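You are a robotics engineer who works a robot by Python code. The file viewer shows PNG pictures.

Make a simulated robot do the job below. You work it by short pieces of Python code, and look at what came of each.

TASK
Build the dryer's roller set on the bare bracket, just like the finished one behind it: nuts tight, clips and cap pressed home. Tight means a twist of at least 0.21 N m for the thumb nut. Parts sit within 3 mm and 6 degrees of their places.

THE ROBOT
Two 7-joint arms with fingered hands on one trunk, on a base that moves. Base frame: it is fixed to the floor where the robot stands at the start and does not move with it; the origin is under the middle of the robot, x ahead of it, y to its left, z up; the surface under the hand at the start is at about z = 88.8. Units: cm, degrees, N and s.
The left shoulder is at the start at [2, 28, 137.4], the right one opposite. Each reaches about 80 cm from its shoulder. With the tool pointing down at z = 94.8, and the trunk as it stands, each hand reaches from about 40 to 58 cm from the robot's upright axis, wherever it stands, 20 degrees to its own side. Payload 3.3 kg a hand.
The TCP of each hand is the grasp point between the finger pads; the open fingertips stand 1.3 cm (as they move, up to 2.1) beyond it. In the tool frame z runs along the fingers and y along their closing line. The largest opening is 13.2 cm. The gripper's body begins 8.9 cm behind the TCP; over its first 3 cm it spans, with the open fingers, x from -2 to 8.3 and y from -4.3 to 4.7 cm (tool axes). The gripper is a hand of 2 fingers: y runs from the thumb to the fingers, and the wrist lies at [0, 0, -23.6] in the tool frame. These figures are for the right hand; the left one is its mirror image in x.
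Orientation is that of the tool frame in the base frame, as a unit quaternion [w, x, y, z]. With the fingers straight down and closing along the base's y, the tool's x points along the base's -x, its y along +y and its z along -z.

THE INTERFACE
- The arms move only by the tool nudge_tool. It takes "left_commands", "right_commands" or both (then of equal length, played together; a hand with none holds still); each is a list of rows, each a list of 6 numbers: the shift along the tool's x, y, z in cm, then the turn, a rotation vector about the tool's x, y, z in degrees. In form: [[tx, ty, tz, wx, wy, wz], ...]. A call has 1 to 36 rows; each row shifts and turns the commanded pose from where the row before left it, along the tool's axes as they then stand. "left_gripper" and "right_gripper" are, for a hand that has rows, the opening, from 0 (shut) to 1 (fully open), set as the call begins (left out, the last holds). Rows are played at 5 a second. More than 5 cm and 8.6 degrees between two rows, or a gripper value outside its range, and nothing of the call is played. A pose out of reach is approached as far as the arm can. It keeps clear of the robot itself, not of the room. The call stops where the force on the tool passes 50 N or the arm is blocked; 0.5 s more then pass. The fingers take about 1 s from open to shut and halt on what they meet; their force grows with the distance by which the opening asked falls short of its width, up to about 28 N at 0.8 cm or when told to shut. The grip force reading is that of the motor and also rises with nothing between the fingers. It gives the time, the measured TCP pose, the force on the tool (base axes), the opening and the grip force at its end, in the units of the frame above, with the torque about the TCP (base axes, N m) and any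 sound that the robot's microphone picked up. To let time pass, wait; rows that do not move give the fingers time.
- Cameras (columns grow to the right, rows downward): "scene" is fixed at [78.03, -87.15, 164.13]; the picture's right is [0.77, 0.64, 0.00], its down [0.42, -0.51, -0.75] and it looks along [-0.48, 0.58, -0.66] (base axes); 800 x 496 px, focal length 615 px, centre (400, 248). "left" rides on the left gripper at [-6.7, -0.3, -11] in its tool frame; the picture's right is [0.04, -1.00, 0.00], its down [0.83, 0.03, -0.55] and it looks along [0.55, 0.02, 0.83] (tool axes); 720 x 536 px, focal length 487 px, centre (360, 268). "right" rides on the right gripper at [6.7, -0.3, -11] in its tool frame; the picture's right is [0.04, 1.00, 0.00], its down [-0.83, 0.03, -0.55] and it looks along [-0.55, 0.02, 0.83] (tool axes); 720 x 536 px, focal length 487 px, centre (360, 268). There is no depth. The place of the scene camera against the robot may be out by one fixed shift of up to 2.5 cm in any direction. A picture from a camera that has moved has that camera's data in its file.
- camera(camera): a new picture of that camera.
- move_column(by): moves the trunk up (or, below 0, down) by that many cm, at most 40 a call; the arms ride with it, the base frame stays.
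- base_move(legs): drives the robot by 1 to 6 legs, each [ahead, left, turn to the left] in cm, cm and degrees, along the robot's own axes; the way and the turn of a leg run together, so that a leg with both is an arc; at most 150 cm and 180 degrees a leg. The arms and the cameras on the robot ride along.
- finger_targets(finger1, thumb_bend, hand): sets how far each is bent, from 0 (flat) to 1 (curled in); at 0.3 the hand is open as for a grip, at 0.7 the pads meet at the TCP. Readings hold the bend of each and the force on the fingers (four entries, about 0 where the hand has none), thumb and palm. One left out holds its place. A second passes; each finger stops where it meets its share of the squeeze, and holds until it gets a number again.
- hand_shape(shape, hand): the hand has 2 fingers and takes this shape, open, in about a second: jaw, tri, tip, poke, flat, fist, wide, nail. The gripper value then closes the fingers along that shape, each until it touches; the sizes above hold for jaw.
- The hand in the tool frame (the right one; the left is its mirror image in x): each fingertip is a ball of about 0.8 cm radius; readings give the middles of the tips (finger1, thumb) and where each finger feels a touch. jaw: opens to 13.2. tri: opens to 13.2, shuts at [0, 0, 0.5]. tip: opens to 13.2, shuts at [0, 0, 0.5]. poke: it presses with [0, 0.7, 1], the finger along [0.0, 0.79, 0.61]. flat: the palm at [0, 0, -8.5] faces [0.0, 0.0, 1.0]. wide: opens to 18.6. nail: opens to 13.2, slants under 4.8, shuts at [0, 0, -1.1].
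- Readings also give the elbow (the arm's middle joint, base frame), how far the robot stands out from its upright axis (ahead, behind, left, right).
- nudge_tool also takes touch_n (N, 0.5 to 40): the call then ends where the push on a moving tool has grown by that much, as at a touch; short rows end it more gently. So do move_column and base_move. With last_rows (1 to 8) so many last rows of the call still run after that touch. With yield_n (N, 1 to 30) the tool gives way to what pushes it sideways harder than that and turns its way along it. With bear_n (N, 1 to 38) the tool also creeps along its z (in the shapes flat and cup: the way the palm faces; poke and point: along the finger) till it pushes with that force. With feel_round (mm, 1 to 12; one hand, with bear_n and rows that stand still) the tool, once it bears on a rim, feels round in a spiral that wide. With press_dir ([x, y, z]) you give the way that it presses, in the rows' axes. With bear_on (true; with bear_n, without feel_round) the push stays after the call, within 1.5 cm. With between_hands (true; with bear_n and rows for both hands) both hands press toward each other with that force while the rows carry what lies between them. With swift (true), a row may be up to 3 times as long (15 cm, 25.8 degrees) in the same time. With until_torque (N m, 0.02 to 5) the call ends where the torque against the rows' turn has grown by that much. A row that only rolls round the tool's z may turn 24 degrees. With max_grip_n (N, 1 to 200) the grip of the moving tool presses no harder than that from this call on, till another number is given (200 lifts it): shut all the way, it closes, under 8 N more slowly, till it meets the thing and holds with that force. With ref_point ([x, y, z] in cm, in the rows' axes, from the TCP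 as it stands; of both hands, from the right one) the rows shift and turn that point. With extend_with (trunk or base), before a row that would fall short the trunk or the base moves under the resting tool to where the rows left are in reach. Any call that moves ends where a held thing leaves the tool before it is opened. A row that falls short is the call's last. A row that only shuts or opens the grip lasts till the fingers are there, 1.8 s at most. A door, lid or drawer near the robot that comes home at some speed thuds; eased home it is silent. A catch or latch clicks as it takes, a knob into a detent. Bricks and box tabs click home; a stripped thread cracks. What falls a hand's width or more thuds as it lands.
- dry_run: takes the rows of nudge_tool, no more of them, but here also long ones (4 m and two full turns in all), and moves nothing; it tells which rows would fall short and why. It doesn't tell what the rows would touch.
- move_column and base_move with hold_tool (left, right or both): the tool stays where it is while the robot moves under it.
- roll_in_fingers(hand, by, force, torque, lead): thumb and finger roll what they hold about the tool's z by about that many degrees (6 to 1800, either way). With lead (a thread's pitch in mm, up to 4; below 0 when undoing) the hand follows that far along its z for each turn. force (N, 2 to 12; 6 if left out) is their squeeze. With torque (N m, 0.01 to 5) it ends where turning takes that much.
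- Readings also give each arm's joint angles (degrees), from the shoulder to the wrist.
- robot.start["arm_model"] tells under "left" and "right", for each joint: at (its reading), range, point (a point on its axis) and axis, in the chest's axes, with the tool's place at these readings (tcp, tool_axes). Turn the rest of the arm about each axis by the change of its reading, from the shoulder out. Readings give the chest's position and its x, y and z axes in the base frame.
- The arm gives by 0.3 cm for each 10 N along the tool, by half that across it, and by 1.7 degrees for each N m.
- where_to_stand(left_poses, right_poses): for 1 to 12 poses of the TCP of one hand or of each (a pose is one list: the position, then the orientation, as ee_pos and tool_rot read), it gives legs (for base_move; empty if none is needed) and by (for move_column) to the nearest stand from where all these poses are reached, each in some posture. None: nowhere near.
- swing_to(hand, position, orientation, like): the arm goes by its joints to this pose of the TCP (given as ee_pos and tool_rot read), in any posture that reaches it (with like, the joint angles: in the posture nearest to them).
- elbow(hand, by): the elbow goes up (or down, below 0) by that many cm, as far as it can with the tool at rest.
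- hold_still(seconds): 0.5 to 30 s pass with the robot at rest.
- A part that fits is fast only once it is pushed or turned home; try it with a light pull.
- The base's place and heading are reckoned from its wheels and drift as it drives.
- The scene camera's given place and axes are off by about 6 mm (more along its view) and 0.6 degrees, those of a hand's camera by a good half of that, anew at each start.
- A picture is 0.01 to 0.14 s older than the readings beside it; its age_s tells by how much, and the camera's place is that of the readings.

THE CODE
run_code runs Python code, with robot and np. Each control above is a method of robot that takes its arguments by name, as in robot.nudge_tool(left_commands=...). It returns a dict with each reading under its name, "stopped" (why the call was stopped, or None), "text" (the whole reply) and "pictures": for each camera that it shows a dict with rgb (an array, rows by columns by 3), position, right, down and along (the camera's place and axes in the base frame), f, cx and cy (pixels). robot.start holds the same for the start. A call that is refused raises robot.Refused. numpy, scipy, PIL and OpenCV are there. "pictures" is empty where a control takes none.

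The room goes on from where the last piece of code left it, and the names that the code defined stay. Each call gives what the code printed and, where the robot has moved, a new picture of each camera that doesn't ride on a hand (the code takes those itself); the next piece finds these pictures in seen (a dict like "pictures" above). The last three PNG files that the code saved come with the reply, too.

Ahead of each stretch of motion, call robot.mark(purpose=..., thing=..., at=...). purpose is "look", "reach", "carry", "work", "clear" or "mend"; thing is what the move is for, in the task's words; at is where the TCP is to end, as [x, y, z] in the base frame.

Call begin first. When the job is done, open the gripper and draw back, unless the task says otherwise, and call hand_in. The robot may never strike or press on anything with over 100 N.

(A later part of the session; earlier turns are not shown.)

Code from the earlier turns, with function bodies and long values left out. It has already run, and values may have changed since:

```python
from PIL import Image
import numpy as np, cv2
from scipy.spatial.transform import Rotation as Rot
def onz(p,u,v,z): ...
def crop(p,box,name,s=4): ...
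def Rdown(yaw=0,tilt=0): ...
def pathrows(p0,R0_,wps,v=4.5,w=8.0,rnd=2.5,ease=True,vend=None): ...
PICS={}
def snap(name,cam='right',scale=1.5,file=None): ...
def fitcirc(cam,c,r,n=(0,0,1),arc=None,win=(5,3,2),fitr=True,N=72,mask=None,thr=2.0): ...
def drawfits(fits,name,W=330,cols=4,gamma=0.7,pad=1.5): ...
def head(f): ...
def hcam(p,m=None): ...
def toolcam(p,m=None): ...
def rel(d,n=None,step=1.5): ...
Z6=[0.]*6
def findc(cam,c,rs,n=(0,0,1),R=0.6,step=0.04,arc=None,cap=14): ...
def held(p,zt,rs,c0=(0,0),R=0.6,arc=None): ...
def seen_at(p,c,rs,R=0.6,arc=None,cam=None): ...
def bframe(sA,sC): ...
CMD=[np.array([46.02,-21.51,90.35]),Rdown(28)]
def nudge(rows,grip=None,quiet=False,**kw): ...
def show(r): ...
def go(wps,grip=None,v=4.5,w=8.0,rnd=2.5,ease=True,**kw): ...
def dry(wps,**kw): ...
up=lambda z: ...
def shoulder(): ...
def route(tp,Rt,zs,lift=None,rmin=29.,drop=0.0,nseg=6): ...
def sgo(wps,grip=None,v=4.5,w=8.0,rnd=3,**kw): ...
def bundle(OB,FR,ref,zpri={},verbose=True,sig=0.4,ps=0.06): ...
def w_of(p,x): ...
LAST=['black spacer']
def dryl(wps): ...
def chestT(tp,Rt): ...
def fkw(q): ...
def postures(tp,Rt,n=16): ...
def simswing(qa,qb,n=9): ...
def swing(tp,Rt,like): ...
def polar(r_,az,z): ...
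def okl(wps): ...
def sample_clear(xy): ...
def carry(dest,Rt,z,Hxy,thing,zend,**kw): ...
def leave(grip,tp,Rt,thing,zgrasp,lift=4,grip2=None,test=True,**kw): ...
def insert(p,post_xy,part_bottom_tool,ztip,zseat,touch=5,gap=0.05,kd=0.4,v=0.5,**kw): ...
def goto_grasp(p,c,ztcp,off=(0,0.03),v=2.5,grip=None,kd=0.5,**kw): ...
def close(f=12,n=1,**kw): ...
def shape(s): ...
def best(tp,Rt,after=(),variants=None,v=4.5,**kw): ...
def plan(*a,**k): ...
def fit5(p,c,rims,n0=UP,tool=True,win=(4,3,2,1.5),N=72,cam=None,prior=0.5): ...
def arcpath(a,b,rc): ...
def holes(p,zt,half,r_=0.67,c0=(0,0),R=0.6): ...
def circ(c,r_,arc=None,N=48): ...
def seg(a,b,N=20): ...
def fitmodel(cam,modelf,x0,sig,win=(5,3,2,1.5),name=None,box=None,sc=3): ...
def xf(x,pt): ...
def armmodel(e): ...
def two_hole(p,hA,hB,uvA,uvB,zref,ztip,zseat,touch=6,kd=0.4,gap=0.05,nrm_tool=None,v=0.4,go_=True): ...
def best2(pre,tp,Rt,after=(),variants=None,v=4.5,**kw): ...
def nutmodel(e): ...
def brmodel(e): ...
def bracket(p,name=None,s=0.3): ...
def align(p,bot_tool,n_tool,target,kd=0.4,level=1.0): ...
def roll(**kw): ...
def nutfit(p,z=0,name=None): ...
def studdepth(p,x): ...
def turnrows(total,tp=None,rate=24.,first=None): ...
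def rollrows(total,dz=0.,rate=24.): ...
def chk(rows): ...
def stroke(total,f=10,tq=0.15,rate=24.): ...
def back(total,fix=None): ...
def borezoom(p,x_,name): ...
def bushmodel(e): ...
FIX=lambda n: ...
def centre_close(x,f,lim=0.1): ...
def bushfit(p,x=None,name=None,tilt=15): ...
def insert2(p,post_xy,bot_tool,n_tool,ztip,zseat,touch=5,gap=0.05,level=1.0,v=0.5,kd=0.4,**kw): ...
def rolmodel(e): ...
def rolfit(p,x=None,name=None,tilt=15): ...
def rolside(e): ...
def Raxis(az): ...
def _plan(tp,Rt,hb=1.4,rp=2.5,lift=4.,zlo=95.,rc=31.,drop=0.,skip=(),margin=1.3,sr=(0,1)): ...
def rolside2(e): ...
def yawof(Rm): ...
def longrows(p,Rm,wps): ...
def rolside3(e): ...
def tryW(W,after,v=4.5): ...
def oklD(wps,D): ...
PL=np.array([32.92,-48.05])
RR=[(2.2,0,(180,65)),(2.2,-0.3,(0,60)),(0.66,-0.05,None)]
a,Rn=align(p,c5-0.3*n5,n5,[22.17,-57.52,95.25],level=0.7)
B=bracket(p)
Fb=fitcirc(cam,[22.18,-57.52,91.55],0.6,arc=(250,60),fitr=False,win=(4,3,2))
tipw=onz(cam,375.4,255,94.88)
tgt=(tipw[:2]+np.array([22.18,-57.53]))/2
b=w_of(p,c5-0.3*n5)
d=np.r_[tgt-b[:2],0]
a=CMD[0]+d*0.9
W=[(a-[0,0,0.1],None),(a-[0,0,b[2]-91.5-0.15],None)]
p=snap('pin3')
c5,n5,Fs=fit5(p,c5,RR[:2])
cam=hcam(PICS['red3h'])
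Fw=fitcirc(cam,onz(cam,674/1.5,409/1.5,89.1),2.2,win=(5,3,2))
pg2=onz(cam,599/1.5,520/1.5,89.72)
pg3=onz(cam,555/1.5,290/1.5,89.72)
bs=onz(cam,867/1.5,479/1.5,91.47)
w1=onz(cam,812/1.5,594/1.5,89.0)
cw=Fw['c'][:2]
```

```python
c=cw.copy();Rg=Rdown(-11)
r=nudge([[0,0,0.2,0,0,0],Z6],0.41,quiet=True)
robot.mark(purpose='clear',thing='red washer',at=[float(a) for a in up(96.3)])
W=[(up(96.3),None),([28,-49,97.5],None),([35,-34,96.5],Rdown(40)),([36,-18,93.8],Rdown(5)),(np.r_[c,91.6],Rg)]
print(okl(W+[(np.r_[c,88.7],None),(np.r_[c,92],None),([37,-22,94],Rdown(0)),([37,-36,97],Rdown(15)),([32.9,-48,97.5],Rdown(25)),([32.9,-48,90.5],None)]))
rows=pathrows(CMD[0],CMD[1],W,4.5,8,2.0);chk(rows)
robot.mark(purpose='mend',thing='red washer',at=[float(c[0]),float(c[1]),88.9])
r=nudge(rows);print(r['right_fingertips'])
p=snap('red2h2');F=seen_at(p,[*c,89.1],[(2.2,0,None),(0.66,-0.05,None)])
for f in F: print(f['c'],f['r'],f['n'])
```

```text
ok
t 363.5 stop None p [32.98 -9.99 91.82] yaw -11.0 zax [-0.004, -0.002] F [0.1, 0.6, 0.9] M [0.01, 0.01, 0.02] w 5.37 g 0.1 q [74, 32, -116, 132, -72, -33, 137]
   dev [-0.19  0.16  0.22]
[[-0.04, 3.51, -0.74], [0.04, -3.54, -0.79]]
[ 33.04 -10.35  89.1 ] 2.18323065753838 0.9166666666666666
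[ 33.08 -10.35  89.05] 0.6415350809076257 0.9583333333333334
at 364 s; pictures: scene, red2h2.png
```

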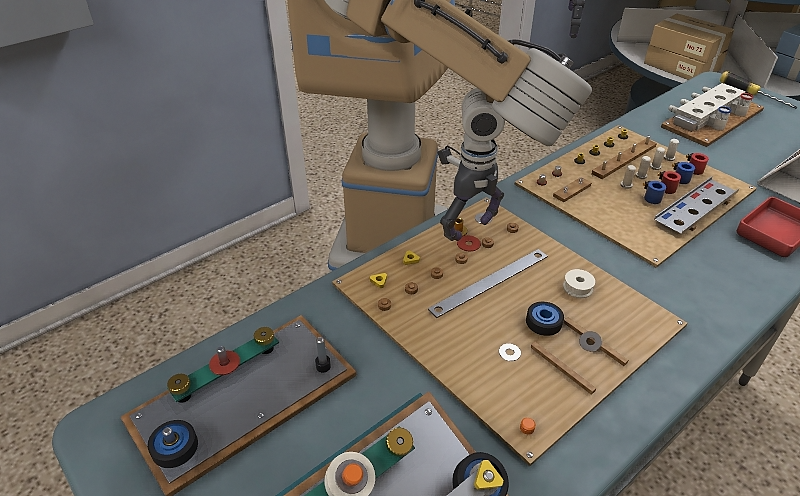

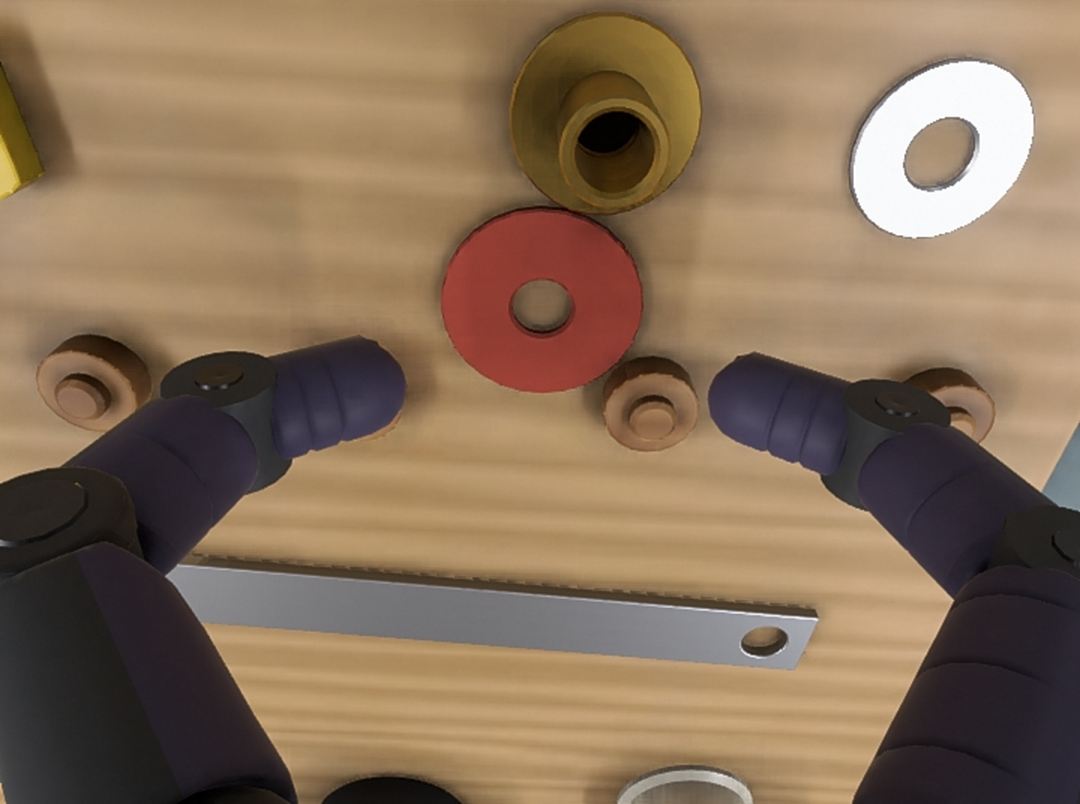

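```python
r=goto_grasp(p,F[0]['c'],89.35,off=(-0.02,-0.03),grip=0.355,v=0.8)
print(r['right_fingertips'])
p=snap('red2e');Fh=held(p,p['tcp'][0][2]-89.1,[(2.2,0,(180,65)),(0.66,-0.05,None)])
```

```text
grasp correction [-0.03 -0.27 -2.31]
t 364.8 stop None p [ 33.12 -10.29  89.3 ] yaw -11.0 zax [-0.004, 0.0] F [0.4, 0.4, -1.2] M [0.02, 0.03, -0.01] w 4.75 g 0.1 q [70, 33, -117, 127, -68, -36, 130]
   dev [ 0.03  0.09 -0.05]
[[0.02, 3.1, -1.1], [-0.03, -3.13, -1.1]]
  held rim [-0.11  0.03  0.2 ] r 2.160 n 1.00
  held rim [-0.11  0.04  0.25] r 0.642 n 0.94
at 365 s; pictures: scene, red2e.png
```

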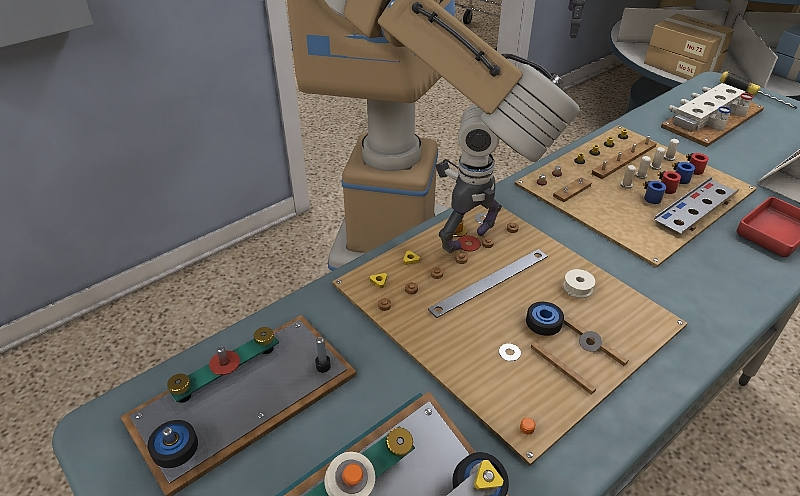

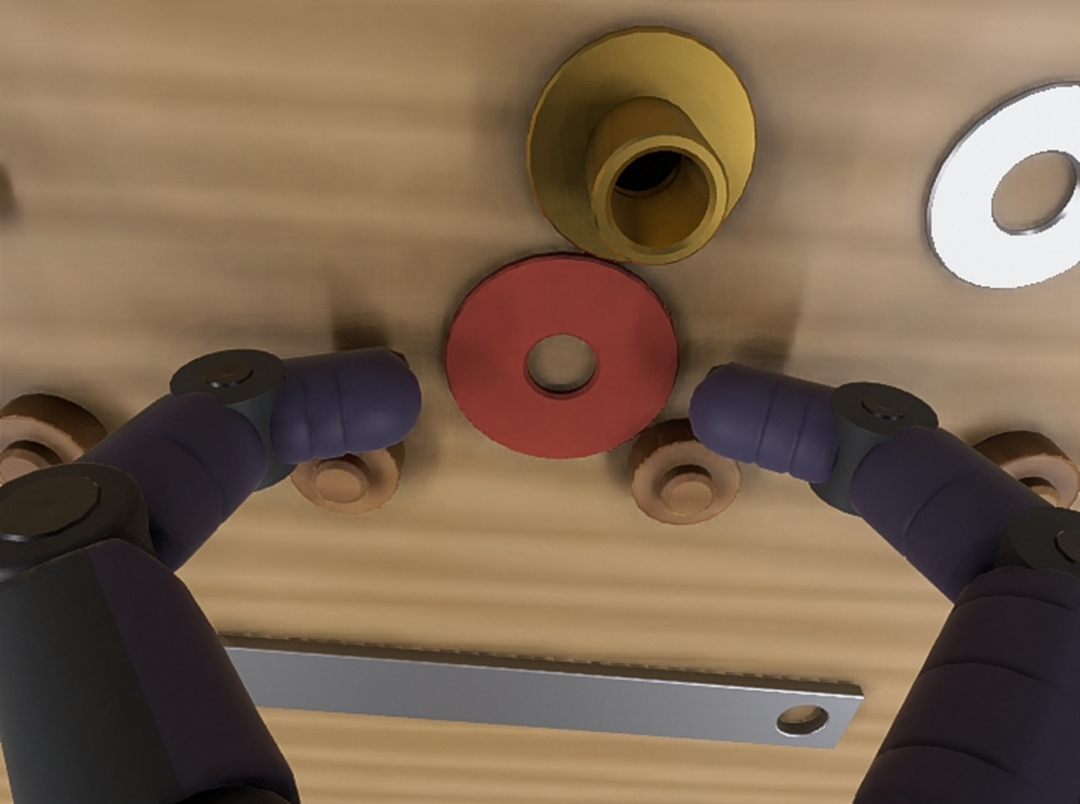

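```python
r=nudge([[-0.16,0.03,0.3,0,0,0],[0,0,0.2,0,0,0]]+[[0,0,0.12,0,0,0]]*5,touch_n=2.5)
print(r['right_fingertips'],r['right_finger forces'])
p=snap('red2f');c5,n5,Fs=fit5(p,[0,0,-0.45],RR,win=(7,5,3,2,1.5))
```

```text
t 366.6 stop stopped in row 6 (right hand): the force on the tool changed by as much as was asked; the commanded pose now lies on the row's line, as far along as the tool got p [ 33.34 -10.36  88.51] yaw -11.0 zax [-0.004, 0.0] F [1.0, -0.8, 1.4] M [0.01, 0.02, -0.02] w 4.82 g 0.0 q [68, 34, -117, 125, -66, -37, 127]
   >> stopped in row 6 (right hand): the force on the tool changed by as much as was asked; the commanded pose now lies on the row's line, as far along as the tool got
   dev [ 0.08 -0.    0.27]
[[0.02, 3.1, -1.1], [-0.03, -3.13, -1.1]] [0.8, 0.0, 0.1, 0.0, 0.2, 0.1]
  fit5 c [ 0.01  0.15 -0.27] tilt toward x,y (deg) [0.1 0.6] inliers 1.00
at 367 s; pictures: scene, red2f.png
```

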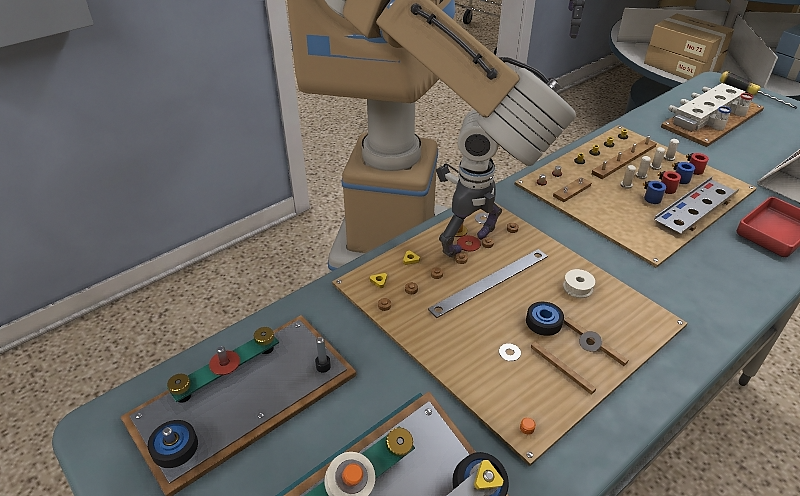

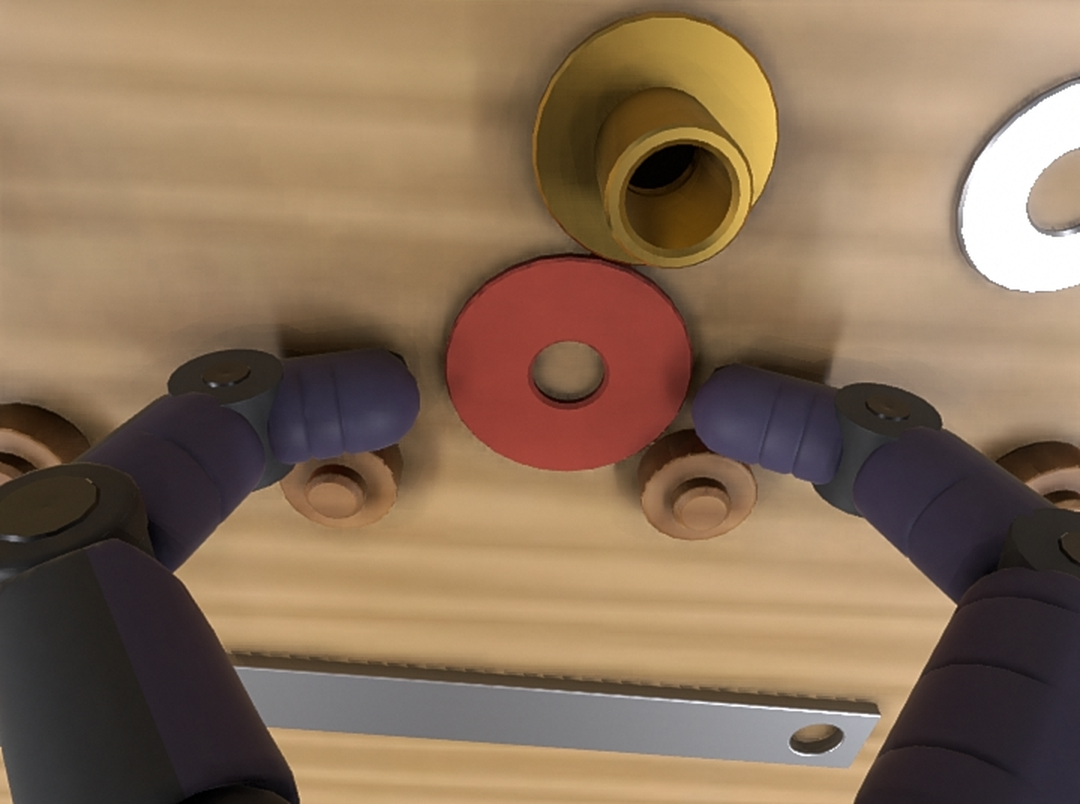

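```python
tc=toolcam(p)
for uv in((701,507),(335,492)):
    for z in(-1.0,-1.2): print(onz(tc,uv[0]/1.5,uv[1]/1.5,z))
xb=bushfit(p,x=[*onz(tc,655/1.5,138/1.5,-0.5)[:2],-0.15,0,0,0],name='f.png')
crop(p,(230,160,520,340),'g.png',5)
```

```text
[-2.37  2.79 -1.  ]
[-2.19  2.73 -1.2 ]
[-2.31 -4.12 -1.  ]
[-2.13 -4.05 -1.2 ]
  model [ 4.15  1.14 -0.19 -0.19 -1.37 -0.    1.76  0.38  0.86  2.67  0.71] inliers 0.46
at 367 s; pictures: f.png, g.png
```

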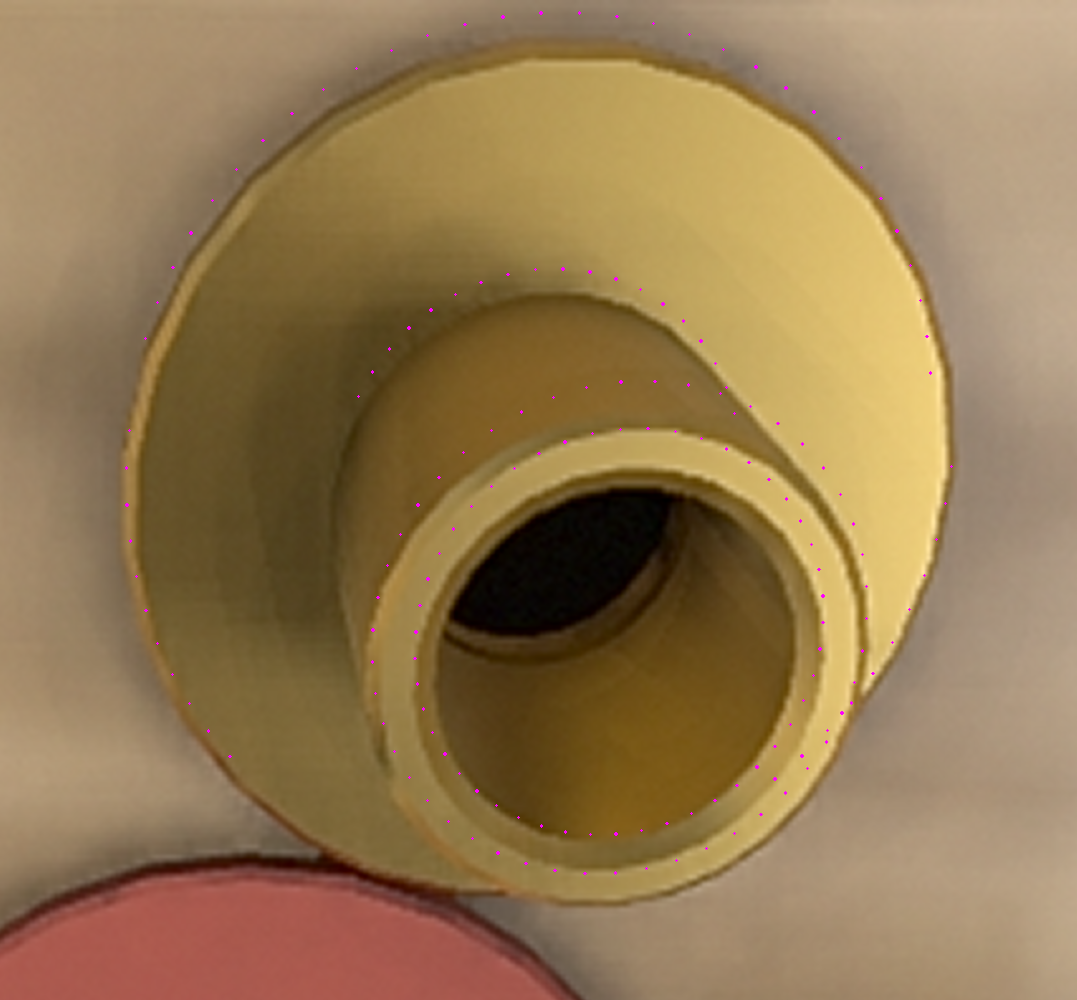

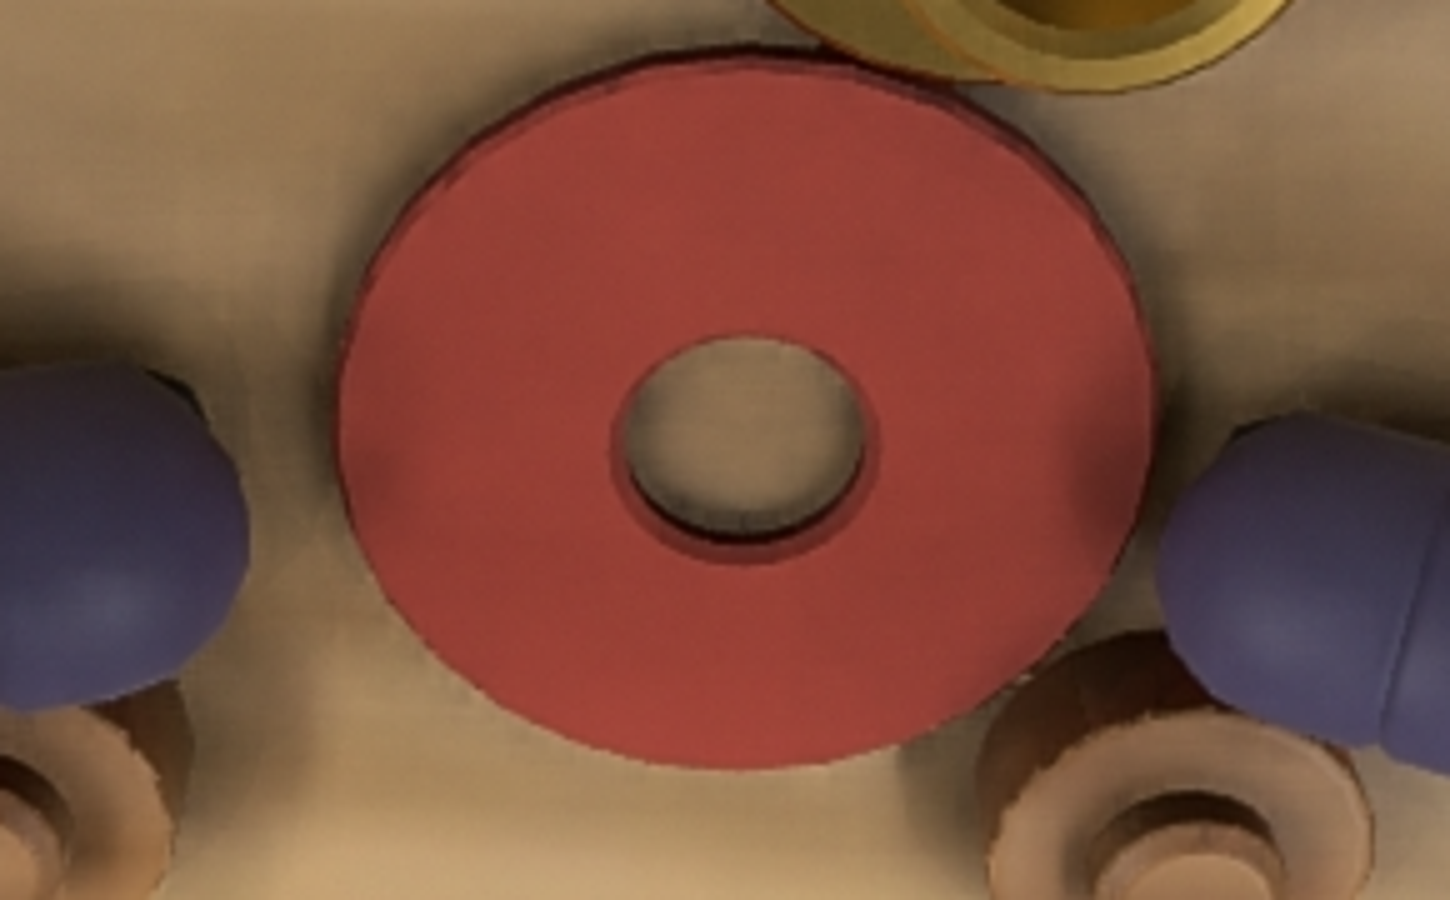

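```python
r=nudge([Z6]*3,bear_n=3)
r=nudge([Z6]*3,grip=0,max_grip_n=5,bear_n=3)
print(r['right_fingertips'],r['right_finger forces'])
p=snap('red2k');c5,n5,Fs=fit5(p,[0,0,-0.35],RR,win=(7,5,3,2,1.5))
```

```text
t 367.4 stop None p [ 33.32 -10.35  88.49] yaw -10.9 zax [-0.004, 0.002] F [0.6, 0.4, 3.2] M [0.01, -0.01, -0.02] w 4.81 g 0.0 q [68, 34, -117, 125, -66, -37, 126]
   dev [-0.02  0.01 -0.02]
t 368.5 stop None p [ 33.36 -10.36  88.47] yaw -10.9 zax [-0.004, 0.0] F [0.6, -0.9, 1.9] M [0.01, 0.04, -0.02] w 3.73 g 4.7 q [68, 34, -117, 125, -66, -37, 127]
   dev [ 0.04 -0.01 -0.02]
[[-0.09, 2.64, -1.13], [0.03, -2.87, -1.09]] [4.5, 0.1, 0.0, 0.1, 4.0, 0.0]
  fit5 c [ 0.05 -0.04 -0.32] tilt toward x,y (deg) [0.1 0.5] inliers 1.02
at 369 s; pictures: scene, red2k.png
```

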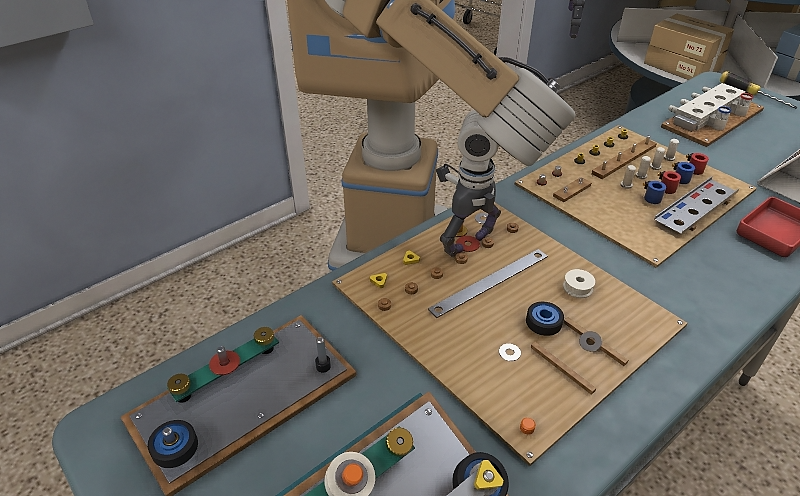

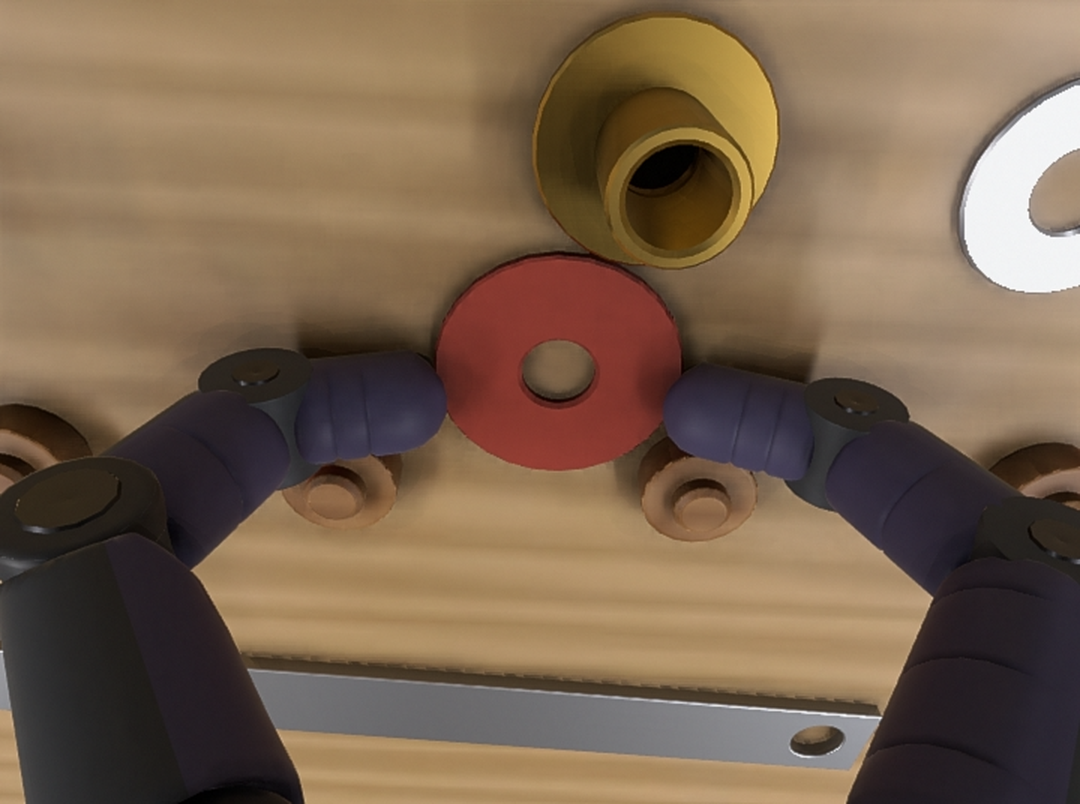

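```python
robot.mark(purpose='carry',thing='red washer',at=[32.9,-48.05,91.1]);LAST[0]='red washer'
r=nudge([[-0.05,0,-0.4,0,0,0],[-0.05,0,-0.7,0,0,0],[0,0,-0.8,0,0,0],[0,0,-0.8,0,0,0]])
assert r['stopped'] is None
p=snap('red2m',scale=0);c5,n5,Fs=fit5(p,c5,RR);print(r['right_fingertips'],r['right_finger forces'])
Rt=Rdown(25);tp=np.r_[PL,0]-Rt@np.r_[c5[:2],0];tp[2]=97.4
W=[([36,-15,93.3],None),([37.5,-24,95],Rdown(3)),([37,-36,97.4],Rdown(15)),(tp,Rt)]
r=sgo(W,v=3.8)
p=snap('pL3');c5,n5,Fs=fit5(p,c5,RR);B=bracket(p);print(B['postL'],'washer',w_of(p,c5-0.25*n5))
```

```text
t 369.8 stop None p [ 33.49 -10.54  91.24] yaw -11.0 zax [0.002, -0.002] F [-0.9, -0.7, -0.8] M [0.01, 0.02, -0.01] w 3.63 g 4.8 q [72, 33, -116, 131, -72, -34, 134]
   dev [ 0.02 -0.16  0.07]
  fit5 c [ 0.14 -0.04 -0.27] tilt toward x,y (deg) [3.6 6.3] inliers 0.59
[[-0.09, 2.64, -1.13], [0.02, -2.7, -1.13]] [3.9, 0.0, 0.0, 0.0, 4.3, 0.0]
t 371.2 stop stopped in row 5 (right hand): the held thing left the tool; the commanded pose is now the measured one p [ 36.6  -19.5   94.36] yaw -3.7 zax [-0.004, 0.002] F [0.5, 0.8, 0.4] M [-0.06, 0.0, 0.0] w 2.14 g 0.0 q [76, 62, -115, 139, -68, -32, 104]
   >> stopped in row 5 (right hand): the held thing left the tool; the commanded pose is now the measured one
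   dev [ 3.57 28.46 -3.04]
  fit5 c [ 0.3   0.01 -0.39] tilt toward x,y (deg) [ 2.1 -2.2] inliers 0.23
  model [ 21.95 -57.5   89.52   0.     0.   -11.15  -1.93  10.99  13.9   -0.96  12.98   9.93] inliers 0.00
[ 32.63 -47.88  89.52] washer [ 36.31 -19.47  94.51]
at 372 s; pictures: scene, pL3.png
```

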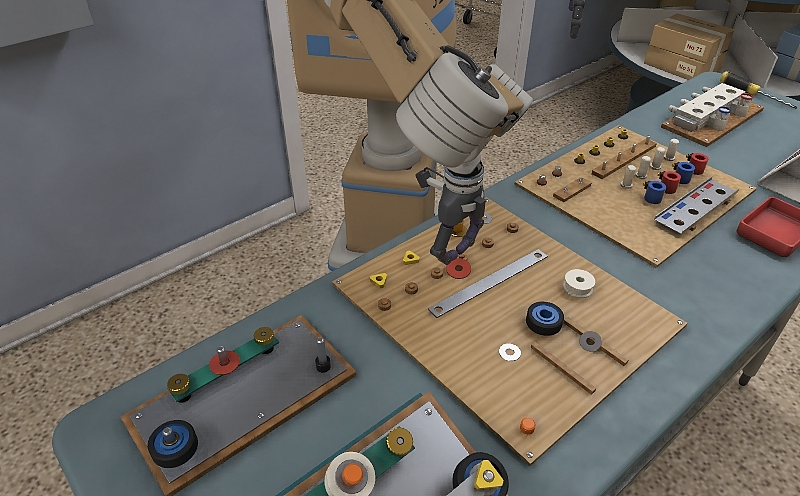

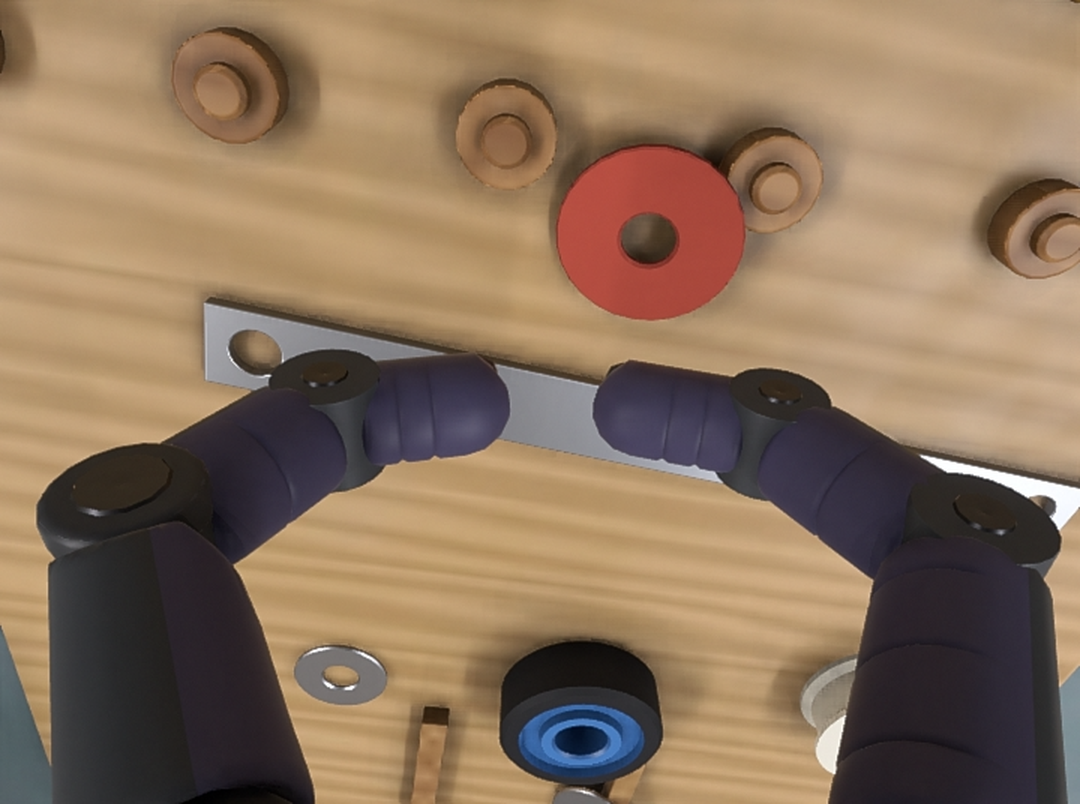

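```python
ims=[Image.fromarray((255*(PICS[k]['rgb']/255.)**0.65).astype(np.uint8)).crop((250,150,490,330)).resize((840,630),Image.BICUBIC) for k in ('red2k','red2m','red1l','red3l')]
out=Image.new('RGB',(1680,1260))
for i,im in enumerate(ims): out.paste(im,((i%2)*840,(i//2)*630))
out.save('f.png')
fit5(PICS['red2m'],[0,0,-0.2],RR,win=(8,6,4,3,2,1.5),prior=2)
p=PICS['pL3'];cam=hcam(p);c0=onz(cam,650/1.5,236/1.5,89.3)
cr,nr_,Fs=fit5(p,c0,[(2.2,0,None),(0.72,0,None)],n0=(0,0,1),tool=False,win=(7,5,3,2,1.5),prior=1)
drawfits([('r',Fs)],'g.png',W=800)
for uv in((775,188),(506,140)): print(onz(cam,uv[0]/1.5,uv[1]/1.5,89.72))
```

```text
fit5 c [ 0.12 -0.02 -0.2 ] tilt toward x,y (deg) [-0.9 -0.3] inliers 0.92
  fit5 c [ 36.13 -17.33  89.46] tilt toward x,y (deg) [ 5.4 -9.6] inliers 0.94
[ 34.86 -14.64  89.72]
[ 33.7  -20.53  89.72]
at 372 s; pictures: f.png, g.png
```

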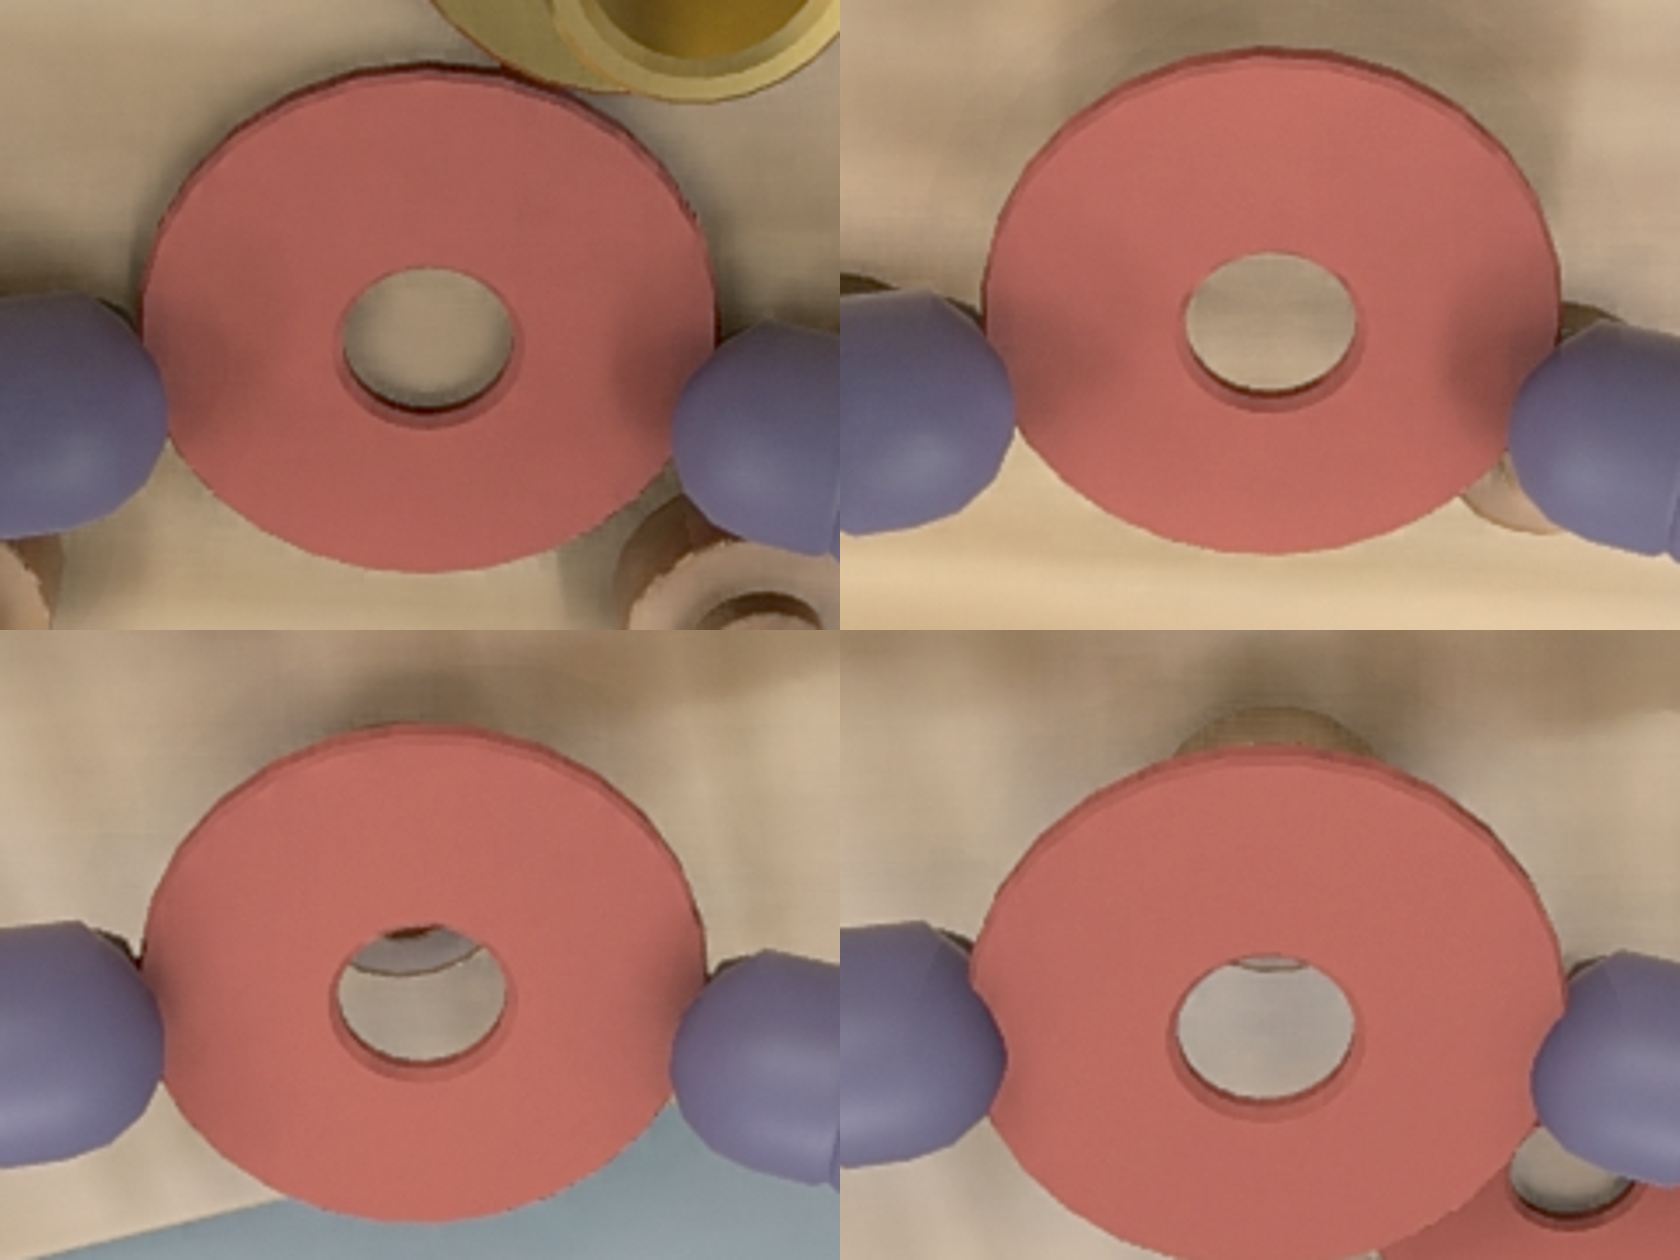

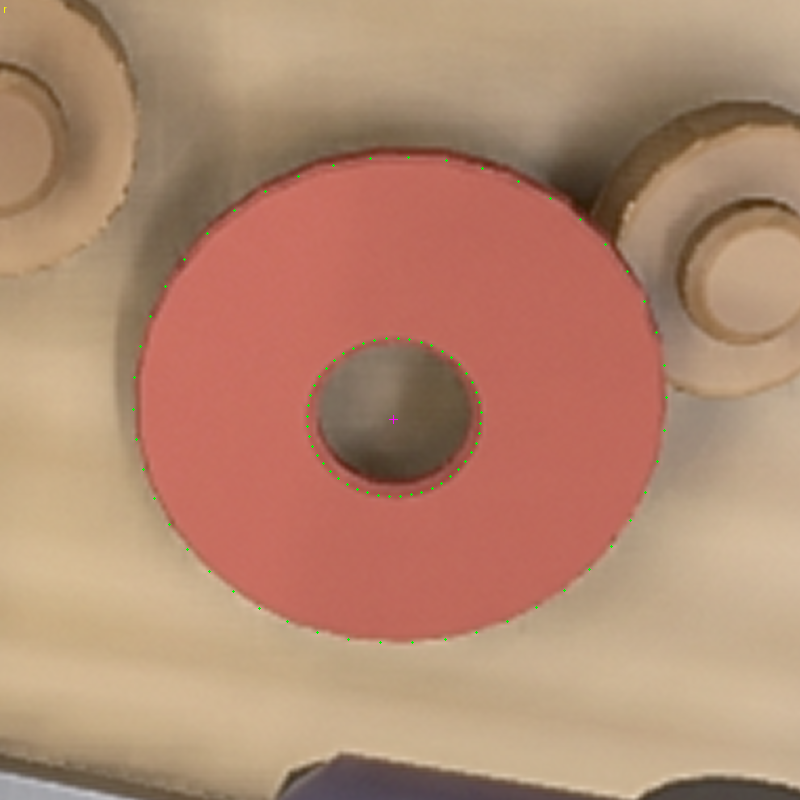

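```python
def tiltto(n,Rm):
    n=np.array(n,float)/np.linalg.norm(n);rv=np.cross([0,0,1],n);return Rot.from_rotvec(rv/max(np.linalg.norm(rv),1e-9)*np.arccos(n[2])).as_matrix()@Rm
Rg=tiltto(nr_,Rdown(108));tg=cr-0.68*nr_;hv=tg+2.4*nr_;print(tg,hv)
print(okl([(hv,Rg),(tg,None),(tg+[0,0,3],None),([37.5,-24,95],Rdown(95)),([37,-36,97.4],Rdown(85)),([32.9,-48,97.4],Rdown(75)),([32.9,-48,90.5],None)]))
robot.mark(purpose='mend',thing='red washer',at=[float(a) for a in tg])
r=sgo([(hv,Rg)],grip=0.38,v=2,w=8.4);print(r['right_fingertips'])
p=snap('red2n');Rt=hcam(p) and p['Rt']
c5,n5,Fs=fit5(p,Rt.T@(cr-p['tcp'][0]),RR,n0=Rt.T@nr_,win=(8,6,4,3,2,1.5),prior=1);drawfits([('r',Fs)],'f.png',W=600)
```

```text
[ 36.07 -17.22  88.79] [ 36.29 -17.62  91.14]
ok
t 375.3 stop None p [ 36.27 -17.69  91.1 ] yaw 108.3 zax [-0.09, 0.168] F [-0.4, 0.3, -0.4] M [-0.02, -0.01, 0.02] w 5.0 g 0.1 q [69, 70, -115, 130, -47, -26, -33]
   dev [-0.02 -0.07 -0.04]
[[-0.01, 3.21, -0.91], [-0.02, -3.43, -1.01]]
  fit5 c [-0.57  0.33  2.1 ] tilt toward x,y (deg) [4.1 0.7] inliers 0.89
at 375 s; pictures: scene, red2n.png, f.png
```

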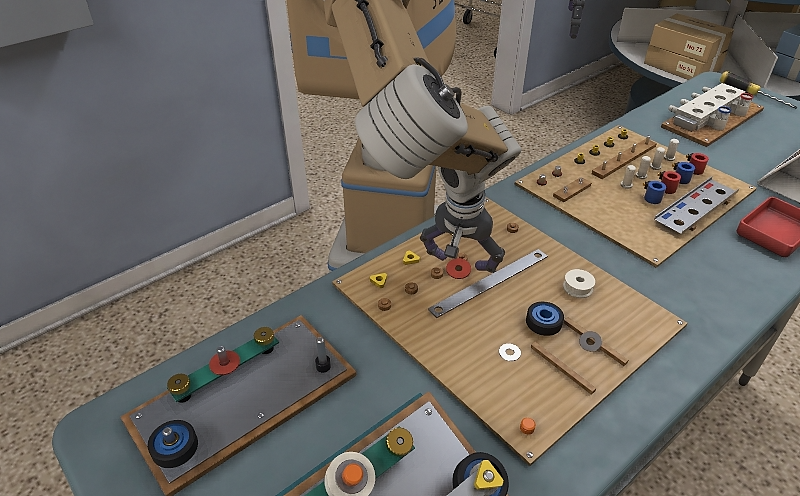

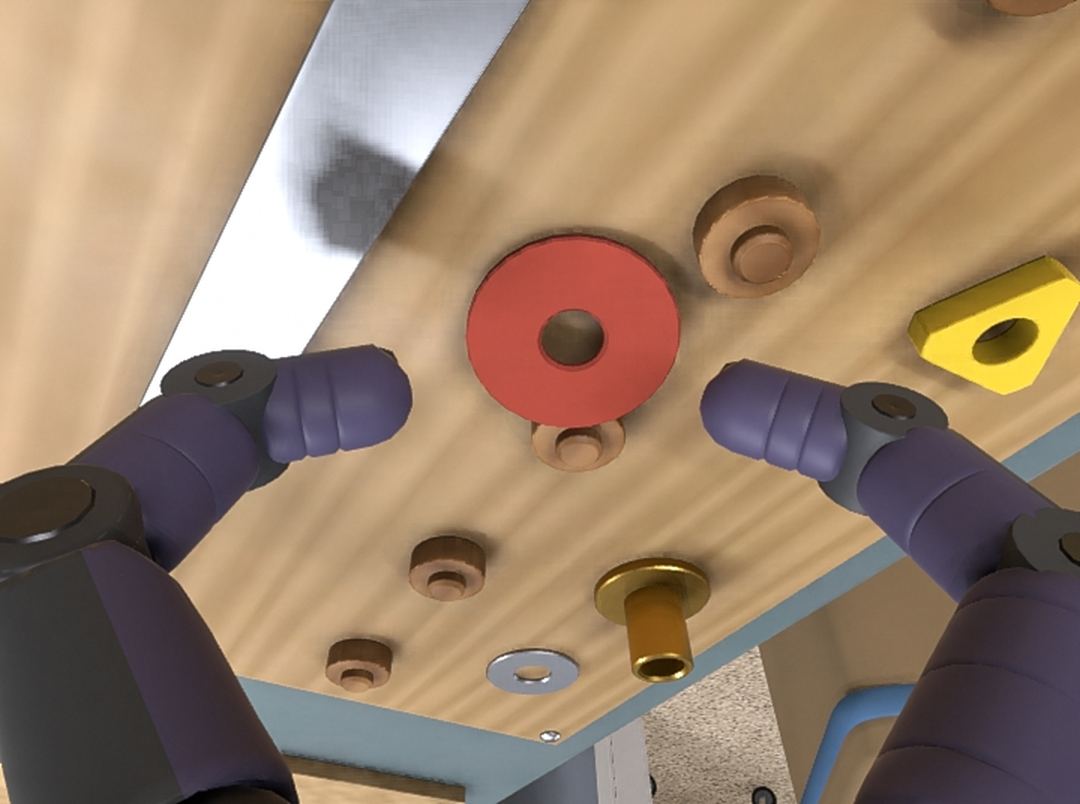

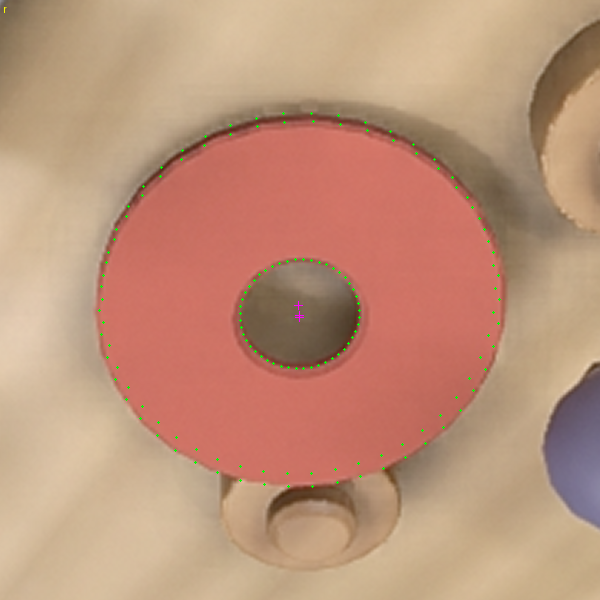

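```python
r=nudge([[-0.25,0.2,0.5,0,0,0],[-0.2,0.17,0.7,0,0,0],[-0.05,0.03,0.6,0,0,0],[0,0,0.25,0,0,0]])
p=snap('red2o');print(r['right_fingertips'])
c5,n5,Fs=fit5(p,[0,-0.07,-0.05],RR,n0=n5,win=(8,6,4,3,2,1.5),prior=1);drawfits([('r',Fs)],'f.png',W=600)
```

```text
t 376.4 stop None p [ 35.67 -17.22  89.09] yaw 108.1 zax [-0.089, 0.166] F [0.1, -0.9, 0.7] M [0.03, 0.0, 0.0] w 5.0 g 0.0 q [65, 66, -116, 127, -43, -29, -34]
   dev [ 0.1  -0.27 -0.14]
[[-0.01, 3.21, -0.91], [-0.02, -3.43, -1.01]]
  fit5 c [-0.07 -0.18 -0.16] tilt toward x,y (deg) [2.  0.4] inliers 0.97
at 376 s; pictures: scene, red2o.png, f.png
```

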